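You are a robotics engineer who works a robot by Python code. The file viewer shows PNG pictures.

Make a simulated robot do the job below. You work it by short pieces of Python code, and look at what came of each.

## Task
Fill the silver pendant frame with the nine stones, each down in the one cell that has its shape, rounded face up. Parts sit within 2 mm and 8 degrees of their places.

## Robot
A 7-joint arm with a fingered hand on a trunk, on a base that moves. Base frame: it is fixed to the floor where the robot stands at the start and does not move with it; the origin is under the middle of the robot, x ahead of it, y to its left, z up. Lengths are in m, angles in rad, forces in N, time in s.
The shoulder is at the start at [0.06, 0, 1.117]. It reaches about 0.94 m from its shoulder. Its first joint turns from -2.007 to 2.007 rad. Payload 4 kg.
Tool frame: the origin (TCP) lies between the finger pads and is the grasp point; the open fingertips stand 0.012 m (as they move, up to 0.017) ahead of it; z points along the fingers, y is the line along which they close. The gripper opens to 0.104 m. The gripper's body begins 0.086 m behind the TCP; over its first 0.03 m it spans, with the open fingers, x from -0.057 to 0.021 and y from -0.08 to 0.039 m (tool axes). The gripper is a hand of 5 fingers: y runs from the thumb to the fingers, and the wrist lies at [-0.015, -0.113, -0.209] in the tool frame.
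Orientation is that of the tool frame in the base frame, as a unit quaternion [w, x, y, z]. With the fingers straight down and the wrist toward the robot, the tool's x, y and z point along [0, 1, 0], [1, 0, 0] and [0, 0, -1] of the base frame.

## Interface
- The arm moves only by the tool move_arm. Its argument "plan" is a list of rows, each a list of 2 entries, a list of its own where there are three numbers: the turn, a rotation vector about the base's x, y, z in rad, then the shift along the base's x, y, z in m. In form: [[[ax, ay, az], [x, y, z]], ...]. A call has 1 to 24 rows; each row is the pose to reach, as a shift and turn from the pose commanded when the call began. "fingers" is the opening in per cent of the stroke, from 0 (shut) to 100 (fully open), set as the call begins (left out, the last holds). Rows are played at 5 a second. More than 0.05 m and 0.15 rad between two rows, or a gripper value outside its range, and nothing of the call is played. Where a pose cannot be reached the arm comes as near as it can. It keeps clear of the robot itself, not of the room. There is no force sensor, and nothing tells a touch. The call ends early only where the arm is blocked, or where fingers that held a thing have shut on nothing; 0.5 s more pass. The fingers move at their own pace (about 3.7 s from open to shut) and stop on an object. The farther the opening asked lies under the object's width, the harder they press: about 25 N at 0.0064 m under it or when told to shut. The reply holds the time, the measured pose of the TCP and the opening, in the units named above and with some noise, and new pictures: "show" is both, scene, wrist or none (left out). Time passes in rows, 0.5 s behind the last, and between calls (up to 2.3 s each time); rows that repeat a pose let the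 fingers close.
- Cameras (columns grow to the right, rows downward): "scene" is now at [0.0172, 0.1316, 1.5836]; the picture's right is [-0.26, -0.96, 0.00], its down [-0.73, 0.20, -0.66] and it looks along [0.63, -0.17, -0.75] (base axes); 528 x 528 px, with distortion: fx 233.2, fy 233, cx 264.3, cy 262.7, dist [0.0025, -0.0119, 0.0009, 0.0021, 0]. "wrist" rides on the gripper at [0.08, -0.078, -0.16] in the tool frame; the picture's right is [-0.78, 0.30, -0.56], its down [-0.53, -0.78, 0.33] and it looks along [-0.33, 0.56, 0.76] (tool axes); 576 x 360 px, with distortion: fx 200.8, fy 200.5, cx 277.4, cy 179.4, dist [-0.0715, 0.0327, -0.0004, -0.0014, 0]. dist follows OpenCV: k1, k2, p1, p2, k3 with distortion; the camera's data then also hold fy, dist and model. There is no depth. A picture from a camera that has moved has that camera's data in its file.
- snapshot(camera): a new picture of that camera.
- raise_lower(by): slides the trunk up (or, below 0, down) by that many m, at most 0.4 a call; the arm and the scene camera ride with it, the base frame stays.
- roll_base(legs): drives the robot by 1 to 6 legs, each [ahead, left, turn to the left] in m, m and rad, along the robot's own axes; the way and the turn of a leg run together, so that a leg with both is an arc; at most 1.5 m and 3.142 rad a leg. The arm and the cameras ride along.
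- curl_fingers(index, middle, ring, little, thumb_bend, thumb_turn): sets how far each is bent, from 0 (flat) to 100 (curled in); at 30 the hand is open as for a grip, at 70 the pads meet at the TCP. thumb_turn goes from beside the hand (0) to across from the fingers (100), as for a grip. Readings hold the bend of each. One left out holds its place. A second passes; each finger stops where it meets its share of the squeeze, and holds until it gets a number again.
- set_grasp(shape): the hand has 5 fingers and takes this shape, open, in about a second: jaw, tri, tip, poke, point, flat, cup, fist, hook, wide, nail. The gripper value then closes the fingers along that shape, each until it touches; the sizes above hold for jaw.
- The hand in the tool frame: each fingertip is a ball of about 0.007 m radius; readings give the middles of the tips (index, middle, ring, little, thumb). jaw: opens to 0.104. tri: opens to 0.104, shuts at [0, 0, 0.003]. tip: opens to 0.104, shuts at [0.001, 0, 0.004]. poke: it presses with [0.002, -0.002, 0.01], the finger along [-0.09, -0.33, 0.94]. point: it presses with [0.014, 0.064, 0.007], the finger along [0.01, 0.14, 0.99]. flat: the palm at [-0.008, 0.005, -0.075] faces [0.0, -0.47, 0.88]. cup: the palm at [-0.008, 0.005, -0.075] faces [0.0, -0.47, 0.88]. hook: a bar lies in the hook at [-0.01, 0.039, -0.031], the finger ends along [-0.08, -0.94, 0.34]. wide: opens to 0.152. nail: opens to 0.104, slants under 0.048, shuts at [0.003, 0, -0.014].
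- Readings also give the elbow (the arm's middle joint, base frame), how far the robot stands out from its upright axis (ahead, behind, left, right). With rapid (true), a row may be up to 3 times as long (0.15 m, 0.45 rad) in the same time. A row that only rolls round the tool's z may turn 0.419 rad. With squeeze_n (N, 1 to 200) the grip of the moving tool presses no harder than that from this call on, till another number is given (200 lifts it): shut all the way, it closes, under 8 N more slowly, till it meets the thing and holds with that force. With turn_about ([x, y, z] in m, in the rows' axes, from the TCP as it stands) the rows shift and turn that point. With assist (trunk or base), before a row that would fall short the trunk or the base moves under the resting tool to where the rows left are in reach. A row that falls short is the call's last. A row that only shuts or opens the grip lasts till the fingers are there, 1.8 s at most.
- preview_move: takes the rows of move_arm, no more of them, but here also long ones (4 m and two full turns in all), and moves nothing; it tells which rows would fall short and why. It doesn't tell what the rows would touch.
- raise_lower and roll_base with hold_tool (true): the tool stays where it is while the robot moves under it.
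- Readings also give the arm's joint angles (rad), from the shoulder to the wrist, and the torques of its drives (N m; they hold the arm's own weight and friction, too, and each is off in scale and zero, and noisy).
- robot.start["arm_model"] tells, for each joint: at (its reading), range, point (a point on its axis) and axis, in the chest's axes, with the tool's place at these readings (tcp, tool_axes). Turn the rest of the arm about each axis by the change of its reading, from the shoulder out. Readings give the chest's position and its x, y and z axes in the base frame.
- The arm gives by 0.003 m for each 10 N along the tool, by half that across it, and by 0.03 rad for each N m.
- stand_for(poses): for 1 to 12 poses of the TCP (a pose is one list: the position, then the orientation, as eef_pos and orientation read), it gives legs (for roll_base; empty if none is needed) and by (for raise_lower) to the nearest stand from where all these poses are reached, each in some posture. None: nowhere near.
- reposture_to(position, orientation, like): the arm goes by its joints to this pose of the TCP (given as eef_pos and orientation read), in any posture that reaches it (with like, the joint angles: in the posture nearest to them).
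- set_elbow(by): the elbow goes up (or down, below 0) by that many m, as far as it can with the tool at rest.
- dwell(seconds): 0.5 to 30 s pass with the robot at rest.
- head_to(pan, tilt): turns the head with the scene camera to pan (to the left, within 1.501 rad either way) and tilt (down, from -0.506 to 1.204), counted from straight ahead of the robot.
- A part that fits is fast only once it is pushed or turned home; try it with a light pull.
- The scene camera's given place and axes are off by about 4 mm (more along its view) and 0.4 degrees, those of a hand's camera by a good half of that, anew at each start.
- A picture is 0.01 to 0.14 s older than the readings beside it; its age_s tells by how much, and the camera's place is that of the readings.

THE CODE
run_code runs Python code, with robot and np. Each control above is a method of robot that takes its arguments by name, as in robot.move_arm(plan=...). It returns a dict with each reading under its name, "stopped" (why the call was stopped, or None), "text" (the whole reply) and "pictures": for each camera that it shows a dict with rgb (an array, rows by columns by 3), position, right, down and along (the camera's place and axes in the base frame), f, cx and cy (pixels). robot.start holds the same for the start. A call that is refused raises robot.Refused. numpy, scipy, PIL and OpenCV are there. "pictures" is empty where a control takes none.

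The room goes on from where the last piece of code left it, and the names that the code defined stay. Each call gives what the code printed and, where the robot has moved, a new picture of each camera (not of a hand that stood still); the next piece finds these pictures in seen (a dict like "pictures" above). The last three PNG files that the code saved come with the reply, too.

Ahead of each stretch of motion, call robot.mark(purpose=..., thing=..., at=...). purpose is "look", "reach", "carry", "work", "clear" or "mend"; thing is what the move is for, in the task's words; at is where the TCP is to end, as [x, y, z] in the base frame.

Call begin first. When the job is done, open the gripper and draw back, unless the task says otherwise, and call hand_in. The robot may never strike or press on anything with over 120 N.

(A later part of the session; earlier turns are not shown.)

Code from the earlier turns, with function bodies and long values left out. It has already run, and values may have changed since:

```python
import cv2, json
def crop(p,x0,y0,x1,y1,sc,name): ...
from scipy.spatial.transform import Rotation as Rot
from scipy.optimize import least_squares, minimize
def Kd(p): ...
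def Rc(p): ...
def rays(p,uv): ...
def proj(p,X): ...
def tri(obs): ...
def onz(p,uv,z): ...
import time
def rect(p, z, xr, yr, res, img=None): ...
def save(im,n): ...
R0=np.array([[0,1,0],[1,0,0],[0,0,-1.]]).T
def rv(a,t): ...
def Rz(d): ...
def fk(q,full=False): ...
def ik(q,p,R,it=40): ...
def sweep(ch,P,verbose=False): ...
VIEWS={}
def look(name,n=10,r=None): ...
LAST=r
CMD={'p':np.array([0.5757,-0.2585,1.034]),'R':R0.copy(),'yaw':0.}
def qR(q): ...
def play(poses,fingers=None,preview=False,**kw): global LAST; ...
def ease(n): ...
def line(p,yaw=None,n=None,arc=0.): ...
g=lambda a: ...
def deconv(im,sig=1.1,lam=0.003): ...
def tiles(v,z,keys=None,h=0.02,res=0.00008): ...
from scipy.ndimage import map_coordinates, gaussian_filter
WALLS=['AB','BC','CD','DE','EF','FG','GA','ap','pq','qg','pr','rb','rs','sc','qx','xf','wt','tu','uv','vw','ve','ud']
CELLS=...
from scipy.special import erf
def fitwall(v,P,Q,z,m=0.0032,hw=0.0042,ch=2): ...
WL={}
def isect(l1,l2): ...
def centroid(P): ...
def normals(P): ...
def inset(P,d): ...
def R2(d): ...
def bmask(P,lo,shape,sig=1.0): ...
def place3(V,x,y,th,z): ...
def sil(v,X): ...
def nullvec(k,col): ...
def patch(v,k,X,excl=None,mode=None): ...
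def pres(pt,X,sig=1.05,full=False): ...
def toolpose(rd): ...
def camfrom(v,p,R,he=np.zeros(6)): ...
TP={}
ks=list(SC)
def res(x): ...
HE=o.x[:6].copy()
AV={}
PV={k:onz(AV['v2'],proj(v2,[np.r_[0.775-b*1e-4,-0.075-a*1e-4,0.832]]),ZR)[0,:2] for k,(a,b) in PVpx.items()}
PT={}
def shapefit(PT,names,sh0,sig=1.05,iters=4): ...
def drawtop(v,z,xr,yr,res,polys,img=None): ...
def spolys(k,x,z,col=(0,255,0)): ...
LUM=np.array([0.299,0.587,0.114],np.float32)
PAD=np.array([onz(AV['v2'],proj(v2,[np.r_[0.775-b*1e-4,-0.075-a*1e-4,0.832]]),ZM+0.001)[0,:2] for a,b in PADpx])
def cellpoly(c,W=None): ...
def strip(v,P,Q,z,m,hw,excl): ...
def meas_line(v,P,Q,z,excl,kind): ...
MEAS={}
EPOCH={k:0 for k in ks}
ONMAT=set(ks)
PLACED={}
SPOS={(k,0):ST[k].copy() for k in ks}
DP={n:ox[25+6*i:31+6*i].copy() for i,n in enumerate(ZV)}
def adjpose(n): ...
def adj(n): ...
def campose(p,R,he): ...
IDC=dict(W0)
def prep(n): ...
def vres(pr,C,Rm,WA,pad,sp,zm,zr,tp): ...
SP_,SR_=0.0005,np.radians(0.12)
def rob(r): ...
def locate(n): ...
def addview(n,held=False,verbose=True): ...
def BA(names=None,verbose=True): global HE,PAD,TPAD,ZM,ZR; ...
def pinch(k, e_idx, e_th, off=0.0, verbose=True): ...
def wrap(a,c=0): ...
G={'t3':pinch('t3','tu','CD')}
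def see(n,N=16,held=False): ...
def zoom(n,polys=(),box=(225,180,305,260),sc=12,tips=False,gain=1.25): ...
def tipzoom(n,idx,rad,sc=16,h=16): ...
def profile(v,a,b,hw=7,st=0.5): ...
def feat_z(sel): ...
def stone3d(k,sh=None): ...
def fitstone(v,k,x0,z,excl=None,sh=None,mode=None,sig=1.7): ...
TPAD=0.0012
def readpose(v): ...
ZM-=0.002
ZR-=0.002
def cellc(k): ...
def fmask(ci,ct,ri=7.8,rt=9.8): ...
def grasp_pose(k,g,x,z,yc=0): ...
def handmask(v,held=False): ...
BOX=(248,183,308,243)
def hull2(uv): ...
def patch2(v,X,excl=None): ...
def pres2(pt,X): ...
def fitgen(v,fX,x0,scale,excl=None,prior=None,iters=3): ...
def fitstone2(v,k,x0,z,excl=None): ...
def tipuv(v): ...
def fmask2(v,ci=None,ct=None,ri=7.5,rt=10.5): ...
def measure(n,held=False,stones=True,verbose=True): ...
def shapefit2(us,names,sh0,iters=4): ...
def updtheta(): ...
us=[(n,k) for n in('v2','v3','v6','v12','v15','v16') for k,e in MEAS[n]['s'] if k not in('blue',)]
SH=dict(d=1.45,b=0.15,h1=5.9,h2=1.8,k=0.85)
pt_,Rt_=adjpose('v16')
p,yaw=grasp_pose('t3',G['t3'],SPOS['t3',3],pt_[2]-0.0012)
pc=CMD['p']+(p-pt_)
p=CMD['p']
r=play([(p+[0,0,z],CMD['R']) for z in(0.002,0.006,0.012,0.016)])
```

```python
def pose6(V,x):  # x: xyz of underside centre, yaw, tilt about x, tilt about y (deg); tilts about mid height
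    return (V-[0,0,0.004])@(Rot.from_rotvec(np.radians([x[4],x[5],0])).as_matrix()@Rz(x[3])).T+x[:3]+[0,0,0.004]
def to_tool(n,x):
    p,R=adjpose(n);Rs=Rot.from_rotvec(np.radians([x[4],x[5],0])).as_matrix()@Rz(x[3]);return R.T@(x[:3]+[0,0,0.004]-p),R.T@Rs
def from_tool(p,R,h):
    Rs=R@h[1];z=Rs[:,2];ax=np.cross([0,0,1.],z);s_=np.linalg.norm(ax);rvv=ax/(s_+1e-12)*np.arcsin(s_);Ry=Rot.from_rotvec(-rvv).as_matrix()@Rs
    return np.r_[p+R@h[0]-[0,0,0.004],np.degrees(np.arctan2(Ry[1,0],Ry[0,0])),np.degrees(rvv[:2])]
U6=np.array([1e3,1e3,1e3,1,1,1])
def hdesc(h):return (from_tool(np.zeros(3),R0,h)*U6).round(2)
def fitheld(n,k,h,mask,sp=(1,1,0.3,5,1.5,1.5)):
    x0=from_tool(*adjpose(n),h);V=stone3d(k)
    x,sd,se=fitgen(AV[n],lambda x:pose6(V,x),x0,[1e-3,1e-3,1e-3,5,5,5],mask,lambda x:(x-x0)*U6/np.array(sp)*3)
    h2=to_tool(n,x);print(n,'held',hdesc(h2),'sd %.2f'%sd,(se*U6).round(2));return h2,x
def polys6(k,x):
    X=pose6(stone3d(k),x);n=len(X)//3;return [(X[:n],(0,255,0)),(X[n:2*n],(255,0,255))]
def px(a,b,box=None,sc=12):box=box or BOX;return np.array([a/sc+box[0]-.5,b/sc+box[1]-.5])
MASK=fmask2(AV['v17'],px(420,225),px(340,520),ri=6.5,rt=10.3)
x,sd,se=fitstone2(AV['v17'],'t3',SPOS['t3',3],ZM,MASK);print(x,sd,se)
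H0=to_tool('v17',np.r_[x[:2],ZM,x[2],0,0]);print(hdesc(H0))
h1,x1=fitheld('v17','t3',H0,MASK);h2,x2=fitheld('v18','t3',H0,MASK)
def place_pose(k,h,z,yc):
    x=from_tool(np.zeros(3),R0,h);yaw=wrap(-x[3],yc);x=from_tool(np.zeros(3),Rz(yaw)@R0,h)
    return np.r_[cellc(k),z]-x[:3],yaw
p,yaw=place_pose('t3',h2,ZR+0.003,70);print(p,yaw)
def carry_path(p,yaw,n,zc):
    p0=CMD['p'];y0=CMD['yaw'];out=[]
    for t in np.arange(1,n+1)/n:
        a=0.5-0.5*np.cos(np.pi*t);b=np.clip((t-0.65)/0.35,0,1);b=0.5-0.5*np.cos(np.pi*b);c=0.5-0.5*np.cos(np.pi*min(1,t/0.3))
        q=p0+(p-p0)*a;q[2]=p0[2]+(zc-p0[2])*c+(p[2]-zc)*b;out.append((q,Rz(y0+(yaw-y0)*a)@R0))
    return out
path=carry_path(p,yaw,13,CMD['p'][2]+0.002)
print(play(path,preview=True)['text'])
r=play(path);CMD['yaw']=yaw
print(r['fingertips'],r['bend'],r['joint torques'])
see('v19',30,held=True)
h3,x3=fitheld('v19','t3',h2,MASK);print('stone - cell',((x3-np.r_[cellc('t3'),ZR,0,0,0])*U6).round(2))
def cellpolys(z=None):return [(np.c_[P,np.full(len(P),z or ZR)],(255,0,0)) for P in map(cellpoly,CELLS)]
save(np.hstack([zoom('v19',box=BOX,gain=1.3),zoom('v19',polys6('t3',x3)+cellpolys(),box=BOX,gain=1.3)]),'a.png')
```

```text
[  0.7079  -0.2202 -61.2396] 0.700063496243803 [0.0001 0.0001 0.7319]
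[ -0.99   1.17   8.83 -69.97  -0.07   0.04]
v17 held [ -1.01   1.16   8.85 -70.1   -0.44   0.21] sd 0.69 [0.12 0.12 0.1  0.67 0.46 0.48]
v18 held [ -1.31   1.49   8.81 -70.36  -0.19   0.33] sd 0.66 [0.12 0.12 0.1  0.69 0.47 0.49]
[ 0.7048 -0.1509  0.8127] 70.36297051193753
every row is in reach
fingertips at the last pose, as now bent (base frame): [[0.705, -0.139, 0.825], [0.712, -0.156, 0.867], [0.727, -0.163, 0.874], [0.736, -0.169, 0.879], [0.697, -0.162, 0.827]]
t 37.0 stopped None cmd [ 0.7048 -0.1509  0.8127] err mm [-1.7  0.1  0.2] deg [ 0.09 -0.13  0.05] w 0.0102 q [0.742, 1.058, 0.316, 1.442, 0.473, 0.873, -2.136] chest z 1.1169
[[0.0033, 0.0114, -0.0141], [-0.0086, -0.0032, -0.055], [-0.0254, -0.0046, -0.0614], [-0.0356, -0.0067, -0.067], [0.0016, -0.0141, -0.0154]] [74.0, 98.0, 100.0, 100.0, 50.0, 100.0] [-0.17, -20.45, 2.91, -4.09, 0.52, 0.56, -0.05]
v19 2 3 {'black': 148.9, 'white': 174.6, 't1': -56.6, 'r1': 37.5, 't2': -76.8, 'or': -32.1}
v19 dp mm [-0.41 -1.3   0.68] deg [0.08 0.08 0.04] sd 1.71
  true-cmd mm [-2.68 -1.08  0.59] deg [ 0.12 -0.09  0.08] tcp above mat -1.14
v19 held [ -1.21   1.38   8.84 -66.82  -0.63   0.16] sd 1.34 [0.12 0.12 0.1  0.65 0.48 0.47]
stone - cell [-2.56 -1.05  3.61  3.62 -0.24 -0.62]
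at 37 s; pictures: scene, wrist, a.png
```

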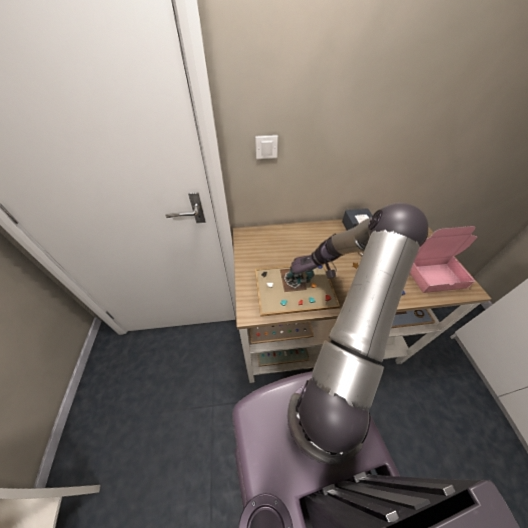

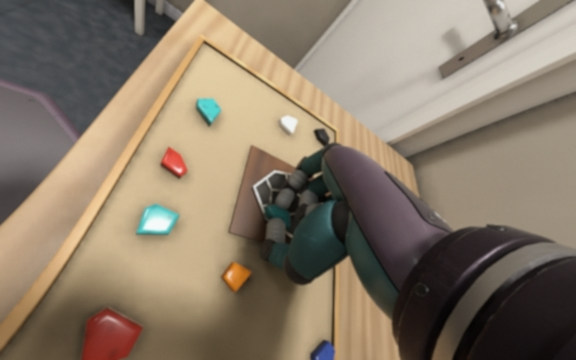

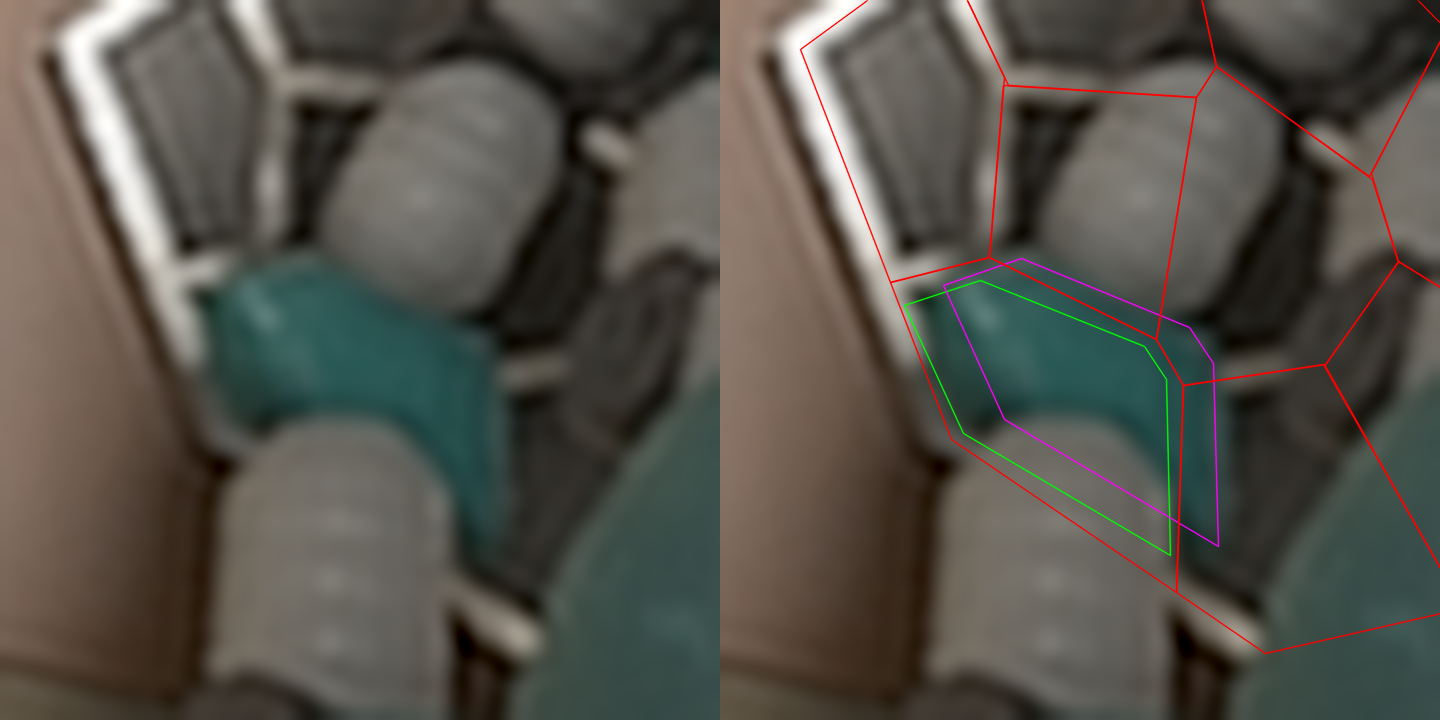

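```python
def meas_pt(v,P,Q,z,excl,kind):
    S=strip(v,P,Q,z,0.,0.0031 if kind=='ridge' else 0.004,excl)
    if S is None:return None
    I,a,b,d,n,L=S;M=(P+Q)/2
    uv=proj(v,[np.r_[M,z],np.r_[M+d*1e-3,z],np.r_[M+n*1e-3,z]]);e=uv[1]-uv[0];j=uv[2]-uv[0];ppm=abs(j[0]*e[1]-j[1]*e[0])/np.linalg.norm(e)
    sg=np.hypot(0.97/ppm,0.55 if kind=='ridge' else 0);best=[];offs=np.arange(-2,2.01,0.25)
    for o in offs:
        t=(b-o)/sg;e=erf(t/1.414);gs=np.exp(-t*t/2)
        A=np.c_[gs,gs*a,np.ones_like(a),e,a] if kind=='ridge' else np.c_[e,e*a,np.ones_like(a),a,b]
        co=np.linalg.solve(A.T@A+1e-6*np.eye(5),A.T@I);best.append((np.mean((A@co-I)**2),co[0]))
    E=np.array([x[0] if (x[1]>0 or kind!='ridge') else 1e5 for x in best]);i=int(E.argmin())
    if i in(0,len(E)-1) or max(E[i-1],E[i+1])>9e4:return None
    if abs(best[i][1])<(25 if kind=='ridge' else 7) or np.sqrt(E[i])>0.14*abs(best[i][1]):return None
    o=offs[i]+0.25*0.5*(E[i-1]-E[i+1])/(E[i-1]-2*E[i]+E[i+1])
    return proj(v,[np.r_[M+n*o*1e-3,z]])
HELD={}
def measure(n,held=False,stones=True,verbose=True):
    v=adj(n);V0=VIEWS[n]
    if 'ctx' not in V0:V0['ctx']=dict(held=held,mat=[(k,EPOCH[k]) for k in ks if k in ONMAT],placed=dict(PLACED),H=dict(HELD))
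    ctx=V0['ctx'];hm=fmask2(v,ri=8,rt=11).astype(np.uint8)
    cv2.fillPoly(hm,[np.array([(291,205),(297,185),(330,175),(330,225),(292,224)])],1)
    if ctx.get('H'):
        for k,h in ctx['H'].items():cv2.fillPoly(hm,[sil(v,pose6(stone3d(k),from_tool(*adjpose(n),h))).round().astype(np.int32)],1)
    elif ctx['held']:hm|=handmask(v,True).astype(np.uint8)
    ex=hm.copy()
    for k,X in ctx['placed'].items(): cv2.fillPoly(ex,[sil(v,X).round().astype(np.int32)],1)
    ex=ex>0;fm=hm>0
    M={'w':[],'p':[],'s':{}}
    for w in WALLS:
        if n=='v0':continue
        P,Q=WL[w];L=np.linalg.norm(Q-P);d=(Q-P)/L;cuts=[0.,L]+[(PV[j]-P)@d for j in 'abcdefg' if w.isupper() and w[0].lower()==j];cuts.sort()
        for c0,c1 in zip(cuts[:-1],cuts[1:]):
            c0+=0.003;c1-=0.003;m=max(1,int(round((c1-c0)/(0.012 if n=='v1' else 0.0045))));ts=np.linspace(c0,c1,m+1)
            for a,b in zip(ts[:-1],ts[1:]):
                u=meas_pt(v,P+d*a,P+d*b,ZR,ex,'ridge')
                if u is not None:M['w'].append((w,u))
    for i in range(4):
        P,Q=PAD[i],PAD[(i+1)%4];ts=np.linspace(0.04,0.96,9 if n!='v0' else 5)
        for a,b in zip(ts[:-1],ts[1:]):
            u=meas_pt(v,P+(Q-P)*a,P+(Q-P)*b,ZM+TPAD/2,ex,'step')
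            if u is not None:M['p'].append((i,u))
    if stones:
      for k,e in ctx['mat']:
        X=place3(stone3d(k),*SPOS[k,e],ZM)
        if ((X-v['position'])@v['along']).min()<0.04:continue
        S=sil(v,X)
        if (S<2).any() or (S>[574,358]).any():continue
        if fm[S[:,1].astype(int),S[:,0].astype(int)].mean()>0.3:continue
        try:x,sd,se=fitstone2(v,k,SPOS[k,e],ZM,fm)
        except Exception as ee:continue
        if np.linalg.norm(x[:2]-SPOS[k,e][:2])>0.004 and n!='v0':print('  !!',n,k,'off by',(x-SPOS[k,e])*[1e3,1e3,1]);PT[n,k]=(x,None);continue
        M['s'][k,e]=(proj(v,[np.r_[x[:2],ZM+0.003]])[0],x[2],0.16 if k=='white' else 0.07 if k=='blue' else 0.055);PT[n,k]=(x,None)
    MEAS[n]=M
    if verbose:print(n,len(M['w']),len(M['p']),{k[0]:round(float(a[1]),1) for k,a in M['s'].items()})
def prep(n):
    M=MEAS[n];f=lambda L:rays(IDC,np.concatenate(L)) if L else np.zeros((0,3))
    return dict(wi=np.array([WALLS.index(w) for w,u in M['w']],int),wr=f([u for w,u in M['w']]),pi=np.array([i for i,u in M['p']],int),pr=f([u for i,u in M['p']]),sk=list(M['s']),sr=f([a[0][None] for a in M['s'].values()]),ss=np.array([max(0.15,a[2]*5) for k,a in M['s'].items()]))
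HELD={'t3':h2};VIEWS['v19']['ctx']['H']=dict(HELD)
t0=time.time()
for n in MEAS:measure(n,verbose=n=='v19')
BA(verbose=False);measure('v19');BA();updtheta();print(time.time()-t0)
def reheld(k,n1,n2,mask,x0=None):
    x,sd,se=fitstone2(AV[n1],k,SPOS[k,EPOCH[k]] if x0 is None else x0,ZM,mask);H0=to_tool(n1,np.r_[x[:2],ZM,x[2],0,0]);print(n1,'on mat',hdesc(H0),'sd %.2f'%sd)
    h2,x2=fitheld(n2,k,H0,mask);return H0,h2
H0,h2=reheld('t3','v17','v18',MASK)
def rel(n,k,h):
    x=from_tool(*adjpose(n),h);e=(x-np.r_[cellc(k),ZR,0,0,0])*U6;print('stone - cell',e.round(2));return x,e
rel('v19','t3',H0);x3,e=rel('v19','t3',h2)
B2=(225,140,315,250)
im=zoom('v19',polys6('t3',x3)+cellpolys()+[(np.c_[PAD,np.full(4,ZM)],(0,0,255))],box=B2,gain=1.3,sc=10)
for w,u in MEAS['v19']['w']+MEAS['v19']['p']:cv2.circle(im,tuple(map(int,(u[0]-B2[:2]+.5)*10)),3,(0,0,255),-1)
save(im,'a.png')
```

```text
v19 14 7 {'black': 148.7, 'white': 172.6, 't1': -56.8, 'r1': 37.4, 't2': -76.9, 'or': -32.2}
HE [-0.52  1.59  0.08] [-0.02 -0.13  0.08] sd [0.5  0.48 2.  ] ZM 0.8139+-0.0020 ridge +4.68 pad 0.96 rms 0.33
v19 12 10 {'black': 148.7, 'white': 169.5, 't1': -56.9, 'r1': 37.4, 't2': -74.9, 'or': -31.9}
HE [-0.44  1.61  0.08] [-0.   -0.12  0.08] sd [0.5  0.48 2.  ] ZM 0.8139+-0.0020 ridge +4.68 pad 0.92 rms 0.33
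v0 [ 0.21 -0.1   0.22] [-0.06 -0.09 -0.01] sd 0.49
v1 [-0.49  0.04  0.16] [-0.01  0.    0.01] sd 0.65
v2 [-0.33  0.04 -0.6 ] [-0.06  0.06  0.03] sd 0.34
v3 [ 0.24 -0.15  0.48] [-0.01 -0.05 -0.05] sd 0.29
v4 [-0.02 -0.09 -0.05] [-0.   -0.02  0.04] sd 0.17
v5 [-0.08  0.54 -0.2 ] [-0.   -0.03  0.06] sd 0.19
v6 [-0.44  0.38  0.33] [ 0.03 -0.03  0.03] sd 0.19
v7 [-1.01 -0.11 -0.11] [ 0.02 -0.03  0.04] sd 0.18
v8 [ 0.25 -0.2  -0.24] [-0.07 -0.03  0.05] sd 0.23
v9 [-0.36 -0.55  0.87] [ 0.06 -0.03 -0.05] sd 0.20
v10 [ 0.42 -0.19 -1.29] [-0.06  0.05 -0.04] sd 0.19
v11 [ 0.48 -0.05  0.07] [ 0.01  0.01 -0.02] sd 0.21
v12 [ 0.2  -0.44 -0.1 ] [-0.02  0.03 -0.06] sd 0.19
v13 [-0.43 -0.28 -0.03] [ 0.    0.01 -0.04] sd 0.28
v14 [-0.18 -0.04 -0.26] [-0.04  0.02  0.01] sd 0.24
v15 [ 0.11 -0.19  0.02] [-0.01  0.02 -0.03] sd 0.26
v16 [1.29 0.7  0.83] [0.1  0.02 0.01] sd 0.31
v17 [-0.21  0.39 -0.37] [-0.02  0.08  0.01] sd 0.35
v18 [ 0.42  0.61 -0.46] [0.07 0.08 0.03] sd 0.37
v19 [-0.05 -0.3   0.76] [ 0.04  0.02 -0.04] sd 0.52
10.208070755004883
v17 on mat [ -0.84   3.56   8.27 -70.5   -0.    -0.03] sd 0.92
v18 held [ -1.05   4.05   8.23 -71.95   0.33  -0.12] sd 0.93 [0.13 0.14 0.1  0.71 0.48 0.49]
stone - cell [-1.88 -0.97  3.07 -0.14  0.11 -0.16]
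stone - cell [-2.41 -1.    3.02 -1.59  0.31  0.12]
at 37 s; pictures: a.png
```

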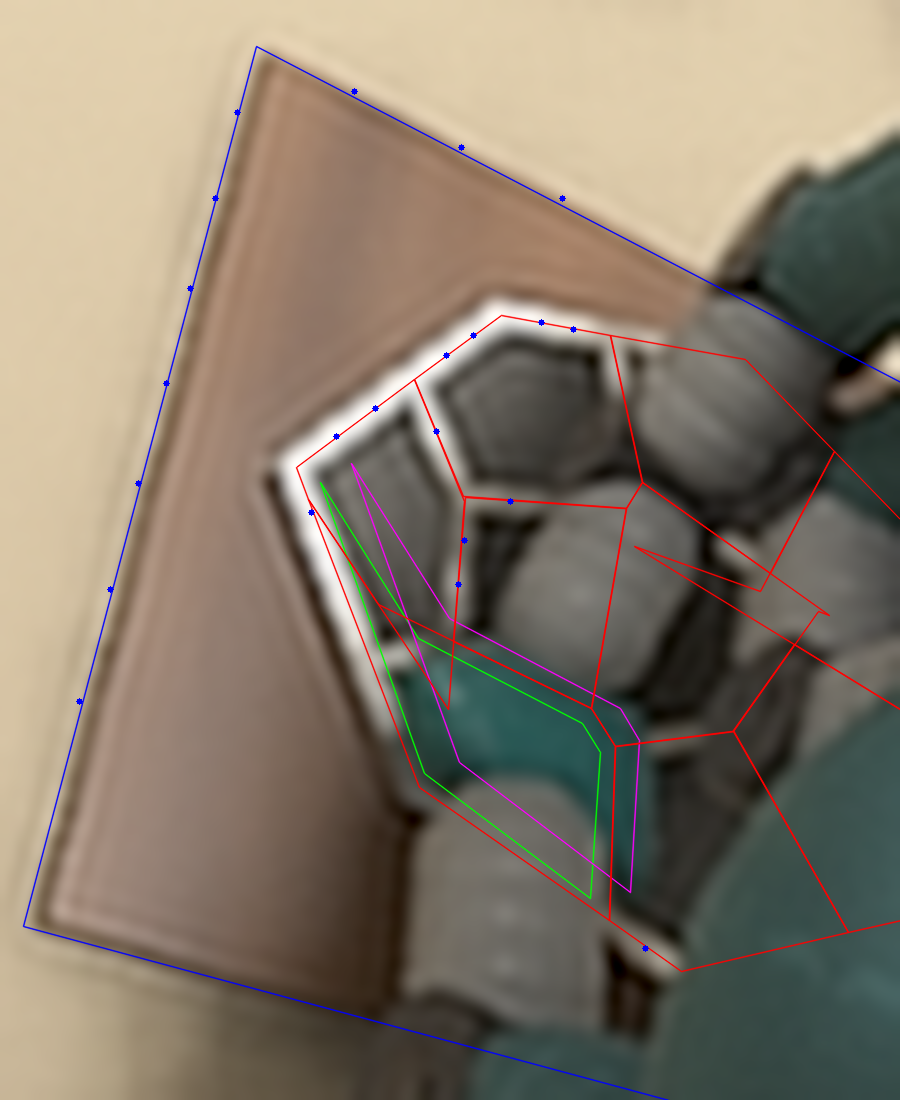

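```python
INN='pqrstuvwx';OUT='ABCDEFG'
pv={}
for i,k in enumerate(OUT):pv[k]=isect(WL[WALLS[i-1 if i else 6]],WL[WALLS[i]])
A_=np.array([np.r_[PV[k],1] for k in OUT]);Tm=np.linalg.lstsq(A_,np.array([pv[k] for k in OUT]),rcond=None)[0]
for k in PV:
    if k not in pv:pv[k]=np.r_[PV[k],1]@Tm
CV={'UL':'AapqgA'[:-1],'UR':'aBbrp','ML':'gqxfG','MC':'prstwxq','MR':'bCcsr','LL':'fxwveF','LC':'wtuv','LR':'scDdut','BT':'vudEe'}
ONRIM=set('ABCDEFGabcdefg')
def pv2x(pv):return np.r_[np.concatenate([pv[k] for k in OUT+INN])*1e3,[np.linalg.norm(pv[k.lower()]-pv[k])*1e3 for k in OUT]]
def x2pv(x):
    pv={k:x[2*i:2*i+2]*1e-3 for i,k in enumerate(OUT+INN)}
    for i,k in enumerate(OUT):
        d=pv[OUT[(i+1)%7]]-pv[k];pv[k.lower()]=pv[k]+d/np.linalg.norm(d)*x[32+i]*1e-3
    return pv
def opening(pv,c,ti,to):
    s_=CV[c];P=np.array([pv[k] for k in s_]);return inset(P,np.array([to if (s_[i] in ONRIM and s_[(i+1)%len(s_)] in ONRIM) else ti for i in range(len(s_))])*0.5e-3)
def pendpatch(n):
    v=AV[n];S=proj(v,[np.r_[pv[k],ZR] for k in OUT]);lo=np.floor(S.min(0)-8).astype(int);hi=np.ceil(S.max(0)+8).astype(int);shape=(int(hi[1]-lo[1]),int(hi[0]-lo[0]))
    U,V=np.meshgrid(np.arange(lo[0],hi[0]),np.arange(lo[1],hi[1]));nn=normals(S);dd=(np.dstack([U,V])@nn.T-(nn*S).sum(1)).max(2);m=dd<5
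    a=((U-U.mean())/50)[m];b=((V-V.mean())/50)[m]
    return dict(v=v,lo=lo,shape=shape,m=m,L=(v['rgb'][V,U]@LUM)[m],B=np.c_[a*0+1,a,b,a*a,a*b,b*b])
def pendres(pp,x,ret=False):
    v=pp['v'];q=x2pv(x);ti,to,sg=x[39:42];f=lambda P,z=ZR:bmask(proj(v,np.c_[P,np.full(len(P),z)]),pp['lo'],pp['shape'],sg)[pp['m']]
    O=inset(np.array([q[k] for k in OUT]),-to*0.5e-3);Mo=f(O);Mc=sum(f(opening(q,c,ti,to)) for c in CV)
    Ms=bmask(sil(v,np.r_[np.c_[O,np.full(7,ZR)],np.c_[O,np.full(7,ZR-x[42]*1e-3)]]),pp['lo'],pp['shape'],sg)[pp['m']];B=pp['B']
    A=np.c_[B*Mc[:,None],B[:,:3]*(Mo-Mc)[:,None],B*(1-Ms)[:,None],Ms-Mo];co=np.linalg.lstsq(A,pp['L'],rcond=None)[0]
    return co if ret else (A@co-pp['L'])/3
pps=[pendpatch(n) for n in('v3','v5','v9','v14','v16','v18')]
x=np.r_[pv2x(pv),1.7,2.4,0.97,1.5];t0=time.time()
F=lambda x:np.concatenate([pendres(pp,x) for pp in pps])
for it in range(5):
    r0=F(x);J=np.array([(F(x+e)-r0)/0.02 for e in np.eye(len(x))*0.02]).T;d=-np.linalg.solve(J.T@J+np.eye(len(x)),J.T@r0);x+=d;print(it,r0.std()*3,abs(d).max(),x[39:],round(time.time()-t0))
    if abs(d).max()<0.03 or time.time()-t0>60:break
print([pendres(pp,x,True)[[0,6,9,15]].round() for pp in pps])
XP=x.copy()
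```

```text
0 9.23473317713871 2.8697820097765354 [1.747  2.3738 0.876  4.3698] 3
1 6.726508575529311 1.6201349869219699 [1.8122 2.4142 0.8656 5.9899] 6
2 6.66178624574749 0.4371927917876553 [1.8268 2.4367 0.8557 5.5527] 9
3 6.659605049394094 0.07576101060848725 [1.8301 2.4412 0.8556 5.477 ] 12
4 6.659506869144042 0.0066053812512363915 [1.8308 2.442  0.8552 5.4704] 16
[array([118., 238., 135.,  88.]), array([117., 239., 137.,  85.]), array([115., 237., 133.,  82.]), array([115., 237., 126.,  86.]), array([108., 231., 124.,  81.]), array([112., 234., 133.,  87.])]
at 37 s; pictures: none, as the robot has not moved
```

```python
PV=x2pv(XP);TI,TO=1.75,2.35
def setWL():
    for w in WALLS:WL[w]=(PV[w[0]].copy(),PV[w[1]].copy())
setWL()
def cellpoly(c,W=None):return opening(PV,c,0,TO-TI)
def BA(names=None,verbose=True):
    global HE,ZM,ZR,TPAD,PAD
    names=names or list(MEAS);prs=[prep(n) for n in names];WA0=np.array([WL[w] for w in WALLS]);c0=WA0.mean((0,1))
    sk=list(SPOS);ns=len(sk);ng=9+4+8+2*ns
    sim=lambda P,a:c0+a[:2]+(P-c0)@(np.eye(2)+np.array([[a[2],a[3]],[-a[3],a[2]]])/0.04)
    def un(x):
        return x[:6],x[6],x[7],x[8],sim(WA0,x[9:13]),PAD+x[13:21].reshape(4,2),{k:SPOS[k][:2]+x[21+2*i:23+2*i] for i,k in enumerate(sk)}
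    def fv(G,i,dd):
        he,zm,zr,tp,WA,pad,sp=G;n=names[i]
        return np.r_[dd[:3]/SP_,dd[3:]/SR_,rob(vres(prs[i],*campose(TP[n][0]+dd[:3],Rot.from_rotvec(dd[3:]).as_matrix()@TP[n][1],he),WA,pad,sp,zm,zr,tp))]
    def parts(x):
        G=un(x);return [np.r_[x[:3]/0.002,x[3:6]/np.radians(0.25),x[9:ng]/0.02]]+[fv(G,i,x[ng+6*i:ng+6*i+6]) for i in range(len(names))]
    f=lambda x:np.concatenate(parts(x))
    x=np.r_[HE,ZM,ZR,TPAD,np.zeros(12+2*ns),np.concatenate([DP[n] for n in names])]
    off=np.cumsum([0]+[len(a) for a in parts(x)])
    for it in range(5):
        r0=f(x);J=np.zeros((len(r0),len(x)))
        for j in range(ng):
            y=x.copy();y[j]+=1e-6;J[:,j]=(f(y)-r0)/1e-6
        for j in range(6):
            y=x.copy();y[ng+j::6]+=1e-6;dr=(f(y)-r0)/1e-6
            for i in range(len(names)):J[off[i+1]:off[i+2],ng+6*i+j]=dr[off[i+1]:off[i+2]]
        H=J.T@J;dx=-np.linalg.solve(H,J.T@r0);x+=dx
        if abs(dx).max()<3e-5:break
    sd=np.sqrt(np.diag(np.linalg.inv(H)));P_=parts(x)
    HE,ZM,ZR,TPAD,WA,PAD,sp=un(x)
    for k in PV:PV[k]=sim(PV[k],x[9:13])
    setWL()
    for k in sk:SPOS[k][:2]=sp[k]
    for i,n in enumerate(names):DP[n]=x[ng+6*i:ng+6*i+6].copy();adj(n)
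    print('HE',(HE[:3]*1e3).round(2),np.degrees(HE[3:]).round(2),'ZM %.4f ridge +%.2f pad %.2f'%(ZM,(ZR-ZM)*1e3,TPAD*1e3),'rms %.2f'%r0.std())
    if verbose:
        for i,n in enumerate(names):print(n,(DP[n][:3]*1e3).round(2),np.degrees(DP[n][3:]).round(2),'sd %.2f'%P_[i+1][6:].std())
SR_=np.radians(0.06);SH['d']=1.35
def locate(n):
    pr=prep(n);WA=np.array([WL[w] for w in WALLS])
    f=lambda d:np.r_[d[:3]/0.0006,d[3:]/np.radians(0.07),rob(vres(pr,*campose(TP[n][0]+d[:3],Rot.from_rotvec(d[3:]).as_matrix()@TP[n][1],HE),WA,PAD,SPOS,ZM,ZR,TPAD))]
    o=least_squares(f,DP[n],x_scale=1e-3);DP[n]=o.x;adj(n);return o.fun[6:].std()
HELD={'t3':to_tool('v17',np.r_[SPOS['t3',3][:2],ZM,-61.3,0,0])};VIEWS['v19']['ctx']['H']=dict(HELD)
for n in MEAS:measure(n,verbose=n=='v19')
BA(verbose=False);measure('v19');BA(verbose=False);updtheta()
H0,h2=reheld('t3','v17','v18',MASK)
rel('v19','t3',H0);x3,e=rel('v19','t3',h2);print('true-cmd',(adjpose('v19')[0]-CMD['p'])*1e3)
def cellpolys(z=None):return [(np.c_[P,np.full(len(P),z or ZR)],(255,0,0)) for P in [opening(PV,c,TI,TO) for c in CV]]
im=zoom('v19',polys6('t3',x3)+cellpolys()+[(np.c_[PAD,np.full(4,ZM)],(0,0,255))],box=B2,gain=1.3,sc=10)
for w,u in MEAS['v19']['w']+MEAS['v19']['p']:cv2.circle(im,tuple(map(int,(u[0]-B2[:2]+.5)*10)),3,(0,0,255),-1)
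save(im,'a.png')
```

```text
v19 14 10 {'black': 148.6, 'white': 173.1, 't1': -57.1, 'r1': 37.4, 't2': -77.0, 'or': -32.1}
HE [-0.24  1.84  0.09] [ 0.07 -0.16  0.09] ZM 0.8137 ridge +4.48 pad 0.71 rms 0.39
v19 14 9 {'black': 148.6, 'white': 175.4, 't1': -57.0, 'r1': 37.5, 't2': -76.9, 'or': -32.1}
HE [-0.25  1.87  0.09] [ 0.07 -0.16  0.1 ] ZM 0.8138 ridge +4.41 pad 0.64 rms 0.40
v17 on mat [ -1.5    1.71   8.23 -69.4   -0.02   0.01] sd 0.67
v18 held [ -1.8    2.02   8.21 -70.16  -0.06   0.32] sd 0.68 [0.12 0.13 0.1  0.69 0.47 0.49]
stone - cell [-2.09 -1.15  3.34  0.99  0.05 -0.17]
stone - cell [-2.48 -1.33  3.32  0.22 -0.25 -0.11]
true-cmd [-2.2593 -0.0499  0.5826]
at 37 s; pictures: a.png
```

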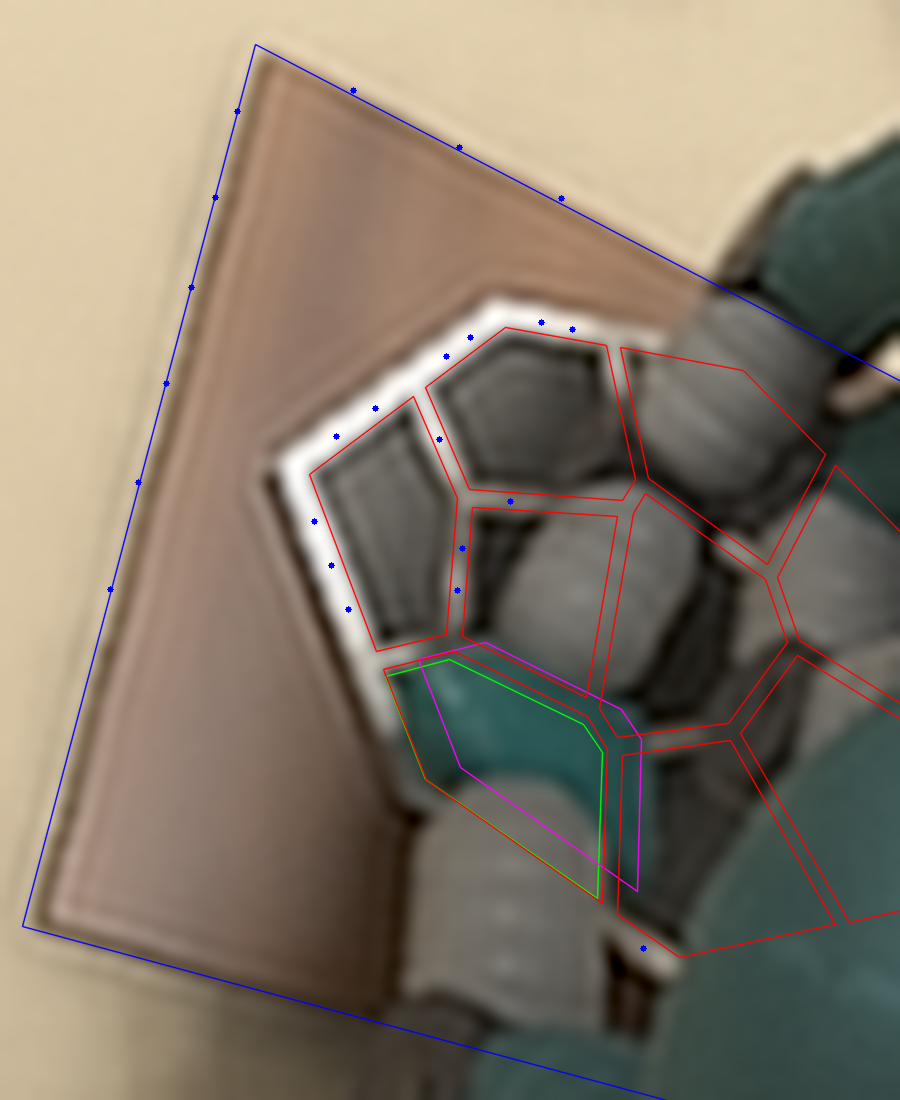

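```python
def hmean(a,b,w=0.5):return a[0]*(1-w)+b[0]*w,Rot.from_matrix([a[1],b[1]]).mean([1-w,w]).as_matrix()
HELD={'t3':hmean(H0,h2,0.6)}
NV=[19]
def nxt():NV[0]+=1;return 'v%d'%NV[0]
def cur():return 'v%d'%NV[0]
def step(d,dyaw=0,n=2,**kw):
    y=CMD['yaw']+dyaw;p0=CMD['p'].copy();R_=CMD['R'].copy()
    r=play([(p0+np.array(d)*1e-3*a,Rz(dyaw*a)@R_) for a in ease(n)],**kw);CMD['yaw']=y
    if r['stopped']:CMD['p']=np.array(r['eef_pos']);CMD['R']=qR(r['orientation'])
    print(' tips',r['fingertips'][0],r['fingertips'][4],'tau',r['joint torques']);return r
def showheld(n,k,x,name='a.png'):
    save(np.hstack([zoom(n,box=BOX,gain=1.5),zoom(n,polys6(k,x)+cellpolys(),box=BOX,gain=1.5)]),name)
x,e=rel(cur(),'t3',HELD['t3'])
step([-e[0],-e[1],0.6-e[2]],-e[3])
see(nxt(),20,held=True);x,e=rel(cur(),'t3',HELD['t3']);showheld(cur(),'t3',x)
```

```text
stone - cell [-2.33 -1.26  3.33  0.53 -0.13 -0.13]
t 37.7 stopped None cmd [ 0.7072 -0.1497  0.81  ] err mm [-1.1  0.1  2. ] deg [ 0.11 -0.02  0.24] w 0.0108 q [0.738, 1.066, 0.316, 1.435, 0.475, 0.867, -2.129] chest z 1.117
 tips [0.0033, 0.0114, -0.0141] [0.0016, -0.0141, -0.0154] tau [-0.58, -19.12, 2.75, -4.16, 0.56, 0.14, -0.01]
v20 14 8 {'black': 148.0, 'white': 175.0, 't1': -57.0, 'r1': 37.7, 't2': -76.9, 'or': -32.0}
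v20 dp mm [-0.88 -0.12 -0.35] deg [ 0.02 -0.   -0.01] sd 0.58
  true-cmd mm [-2.36 -0.14  1.07] deg [ 0.13 -0.03  0.15] tcp above mat -2.72
stone - cell [-0.08 -0.09  1.09  0.12 -0.07 -0.01]
at 38 s; pictures: scene, wrist, a.png
```

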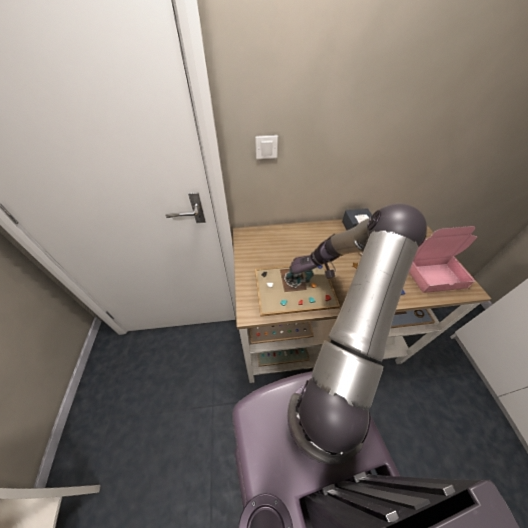

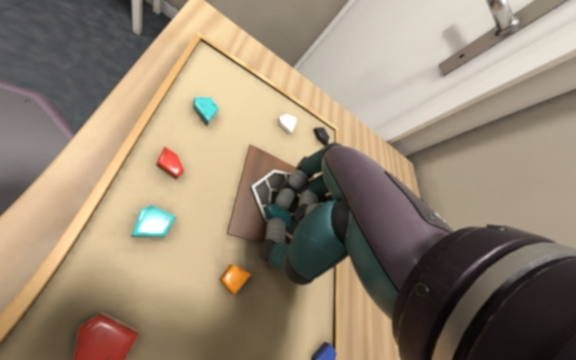

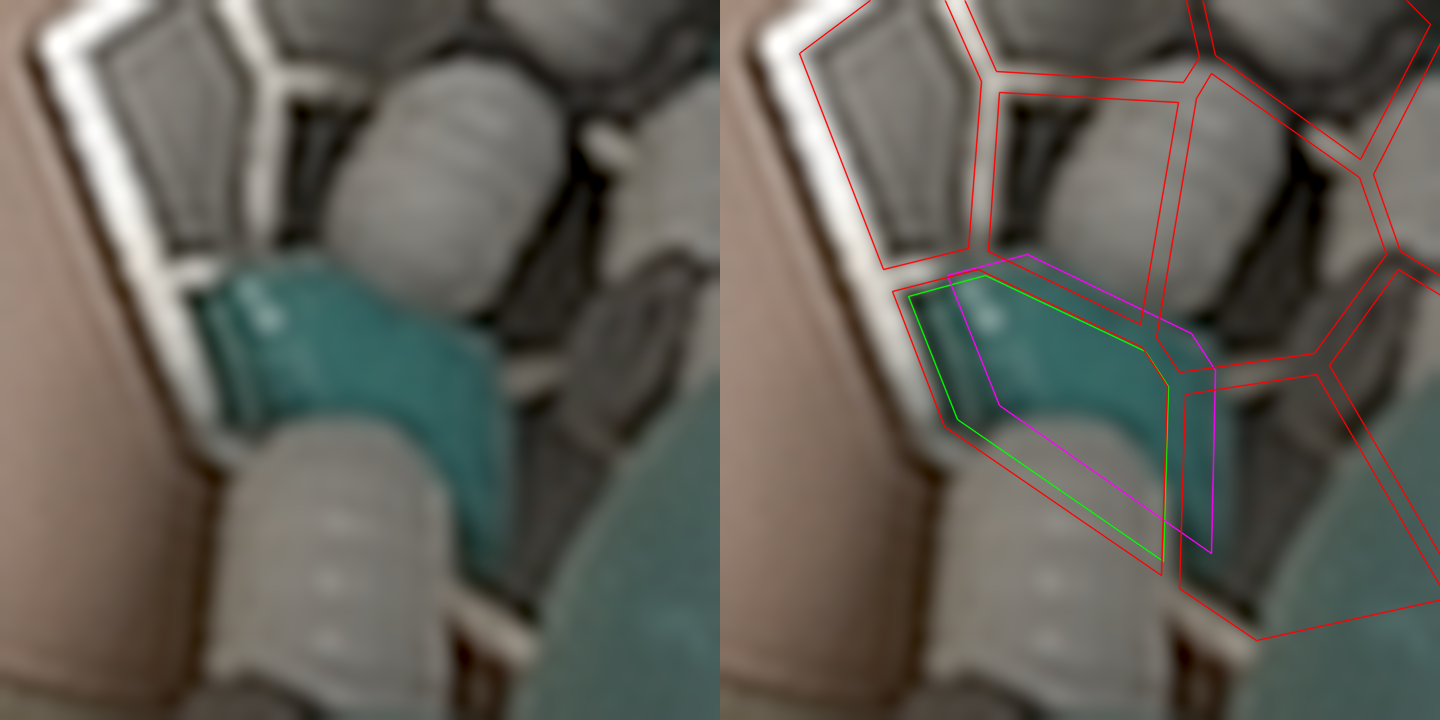

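```python
def more(n,N=40):
    vv=look('tmp',N);VIEWS[n]['rgb']=(vv['rgb']*N+VIEWS[n]['rgb']*20)/(N+20);VIEWS[n]['D']=deconv(VIEWS[n]['rgb'],0.95,0.002);adj(n)
more('v20')
def wprof(n,a,b,t0=0.25,t1=0.75,rng=(-3,8),z=None):
    v=AV[n];P,Q=PV[a],PV[b];d=(Q-P)/np.linalg.norm(Q-P);nn=np.array([d[1],-d[0]]);out=[]
    for o in np.arange(rng[0],rng[1]+.01,0.5):
        X=[np.r_[P+(Q-P)*t+nn*o*1e-3,z or ZR] for t in np.linspace(t0,t1,12)];uv=proj(v,X)
        c=[map_coordinates(v['D'][...,j],[uv[:,1],uv[:,0]],order=3).mean() for j in range(3)];out.append('%.1f:%d(%d)'%(o,np.array(c)@LUM,c[1]-c[0]))
    print(a+b,' '.join(out))
wprof('v20','D','d');wprof('v20','s','c',0.3,0.7,(-9,1))
B3=(258,196,298,236)
save(np.vstack([np.hstack([zoom(n,box=B3,sc=16,gain=1.5) for n in ns]) for ns in(('v17','v18'),('v19','v20'))]),'a.png')
t,Rt,ps,ax=fk(LAST['joint angles'],True);print('dtau per N x,y,z\n',-np.cross(ax,t-ps).T)
```

```text
Dd -3.0:26(-13) -2.5:29(-11) -2.0:54(-8) -1.5:89(-6) -1.0:120(-4) -0.5:138(-2) 0.0:145(-1) 0.5:138(0) 1.0:117(1) 1.5:83(3) 2.0:48(6) 2.5:27(10) 3.0:25(14) 3.5:36(17) 4.0:46(20) 4.5:48(22) 5.0:43(24) 5.5:39(25) 6.0:41(27) 6.5:50(29) 7.0:61(31) 7.5:71(32) 8.0:76(33)
sc -9.0:26(-1) -8.5:25(-1) -8.0:23(-1) -7.5:22(0) -7.0:21(0) -6.5:23(2) -6.0:27(5) -5.5:32(8) -5.0:35(11) -4.5:37(15) -4.0:37(18) -3.5:36(21) -3.0:35(23) -2.5:36(25) -2.0:36(25) -1.5:35(25) -1.0:35(23) -0.5:38(22) 0.0:43(19) 0.5:51(17) 1.0:59(14)
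dtau per N x,y,z
 [[ 0.1495  0.2256 -0.252   0.397  -0.118   0.1522  0.0291]
 [ 0.473  -0.2054 -0.4265 -0.3177 -0.1128 -0.1654 -0.0234]
 [ 0.      0.4508 -0.1819  0.1686 -0.0748 -0.07   -0.009 ]]
at 38 s; pictures: a.png
```

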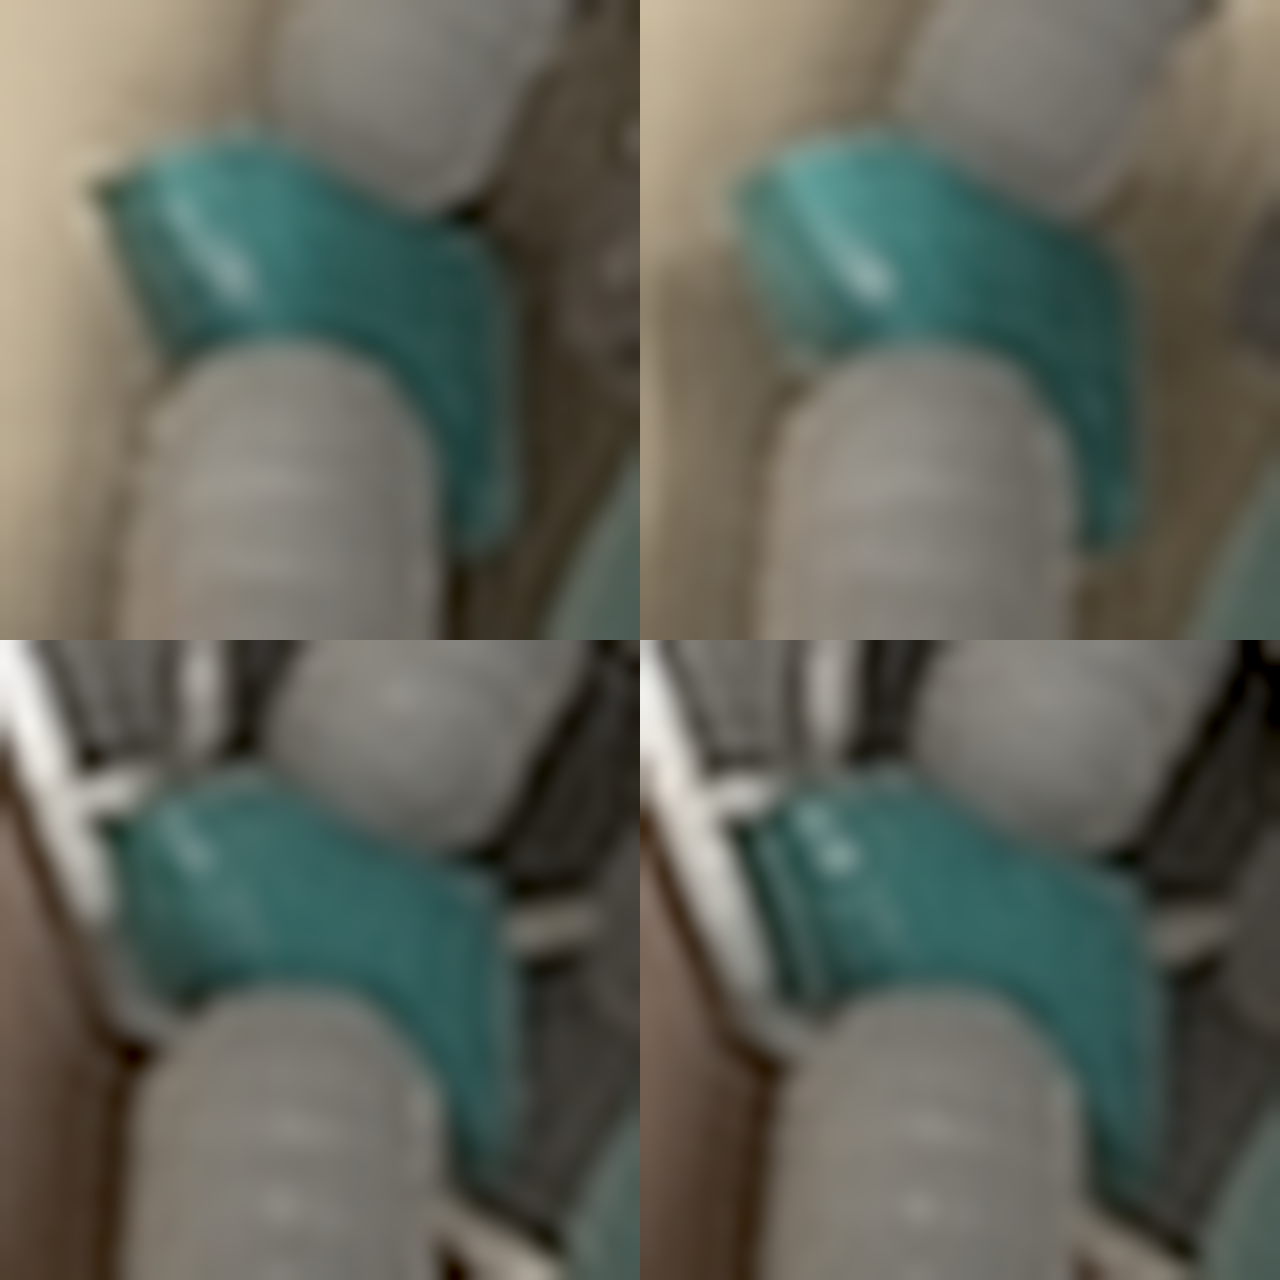

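```python
step([-0.35,-0.1,-1.0])
see(nxt(),30,held=True);x,e=rel(cur(),'t3',HELD['t3'])
wprof(cur(),'D','d')
save(np.hstack([zoom(n,box=B3,sc=16,gain=1.5) for n in('v20',cur())]),'a.png')
```

```text
t 38.3 stopped None cmd [ 0.7068 -0.1498  0.809 ] err mm [-1.5  0.8  1.9] deg [ 0.11 -0.02  0.24] w 0.011 q [0.737, 1.068, 0.316, 1.431, 0.475, 0.869, -2.129] chest z 1.117
 tips [0.0033, 0.0114, -0.0141] [0.0019, -0.0145, -0.0154] tau [-0.44, -18.81, 2.16, -4.46, 0.35, 0.02, -0.04]
v21 14 8 {'black': 148.0, 'white': 175.8, 't1': -57.4, 'r1': 37.6, 't2': -76.9, 'or': -31.8}
v21 dp mm [ 0.31 -0.04  0.05] deg [ 0.02 -0.    0.  ] sd 0.61
  true-cmd mm [-1.42  0.09  1.88] deg [ 0.13 -0.06  0.13] tcp above mat -2.91
stone - cell [ 0.5   0.04  0.9   0.1  -0.06 -0.03]
Dd -3.0:27(-14) -2.5:33(-11) -2.0:59(-9) -1.5:96(-7) -1.0:130(-5) -0.5:152(-3) 0.0:160(-1) 0.5:152(0) 1.0:127(0) 1.5:89(1) 2.0:50(3) 2.5:23(7) 3.0:17(11) 3.5:28(15) 4.0:43(19) 4.5:50(21) 5.0:48(23) 5.5:41(24) 6.0:37(26) 6.5:41(28) 7.0:50(30) 7.5:62(32) 8.0:72(34)
at 38 s; pictures: scene, wrist, a.png
```

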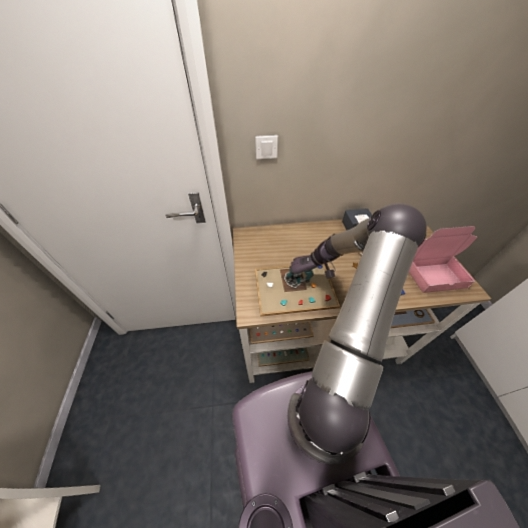

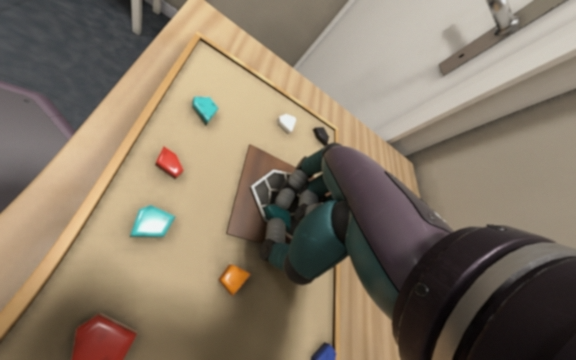

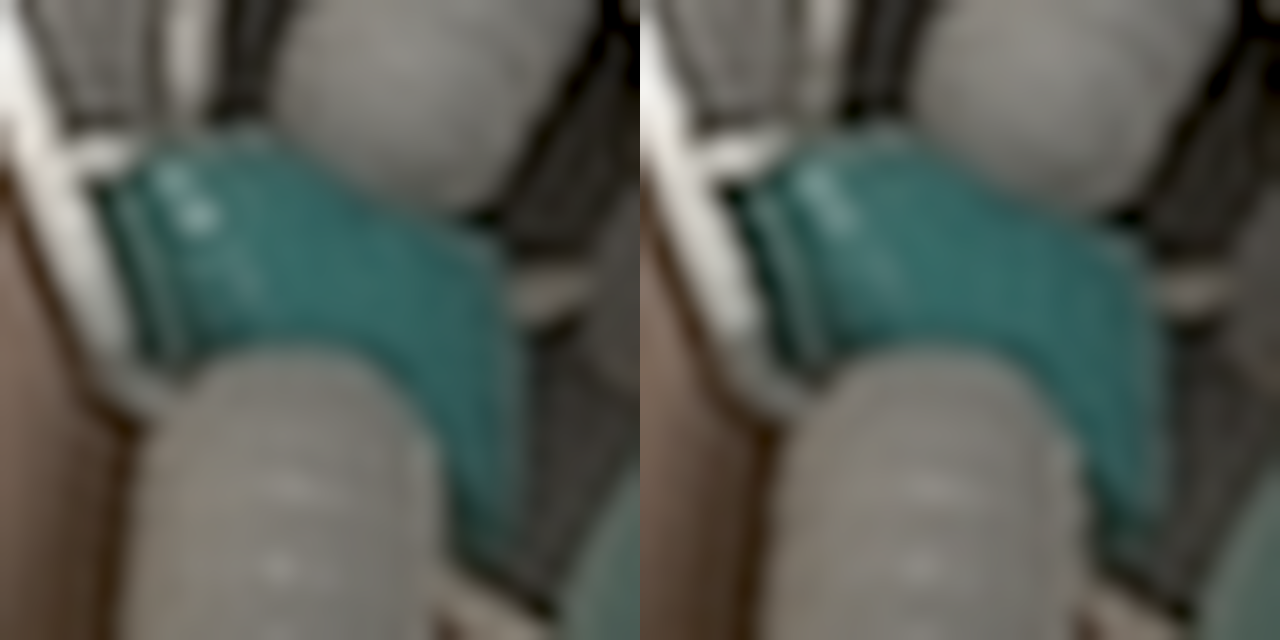

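```python
step([-1.0,-0.1,0.6],n=3)
see(nxt(),30,held=True);x,e=rel(cur(),'t3',HELD['t3'])
wprof(cur(),'D','d')
save(np.hstack([zoom(n,box=B3,sc=16,gain=1.5) for n in('v21',cur())]),'a.png')
```

```text
t 39.1 stopped None cmd [ 0.7058 -0.1499  0.8096] err mm [-0.8  1.   1.2] deg [ 0.09 -0.13  0.24] w 0.011 q [0.738, 1.066, 0.316, 1.433, 0.475, 0.867, -2.129] chest z 1.117
 tips [0.0033, 0.0114, -0.0141] [0.0019, -0.0145, -0.0154] tau [0.54, -18.65, 2.12, -2.8, 0.29, 0.12, -0.09]
v22 14 8 {'black': 148.2, 'white': 175.4, 't1': -57.4, 'r1': 37.5, 't2': -77.0, 'or': -31.8}
v22 dp mm [ 0.39 -0.14  0.05] deg [ 0.02  0.   -0.01] sd 0.59
  true-cmd mm [-0.57  0.2   1.21] deg [ 0.11 -0.12  0.11] tcp above mat -2.97
stone - cell [ 0.34  0.06  0.83  0.09 -0.09 -0.1 ]
Dd -3.0:29(-14) -2.5:36(-12) -2.0:63(-9) -1.5:99(-6) -1.0:131(-4) -0.5:152(-3) 0.0:159(-1) 0.5:150(0) 1.0:124(0) 1.5:86(1) 2.0:47(4) 2.5:22(7) 3.0:18(12) 3.5:31(15) 4.0:45(19) 4.5:51(21) 5.0:48(23) 5.5:42(25) 6.0:40(27) 6.5:45(29) 7.0:54(32) 7.5:65(34) 8.0:72(36)
at 39 s; pictures: scene, wrist, a.png
```

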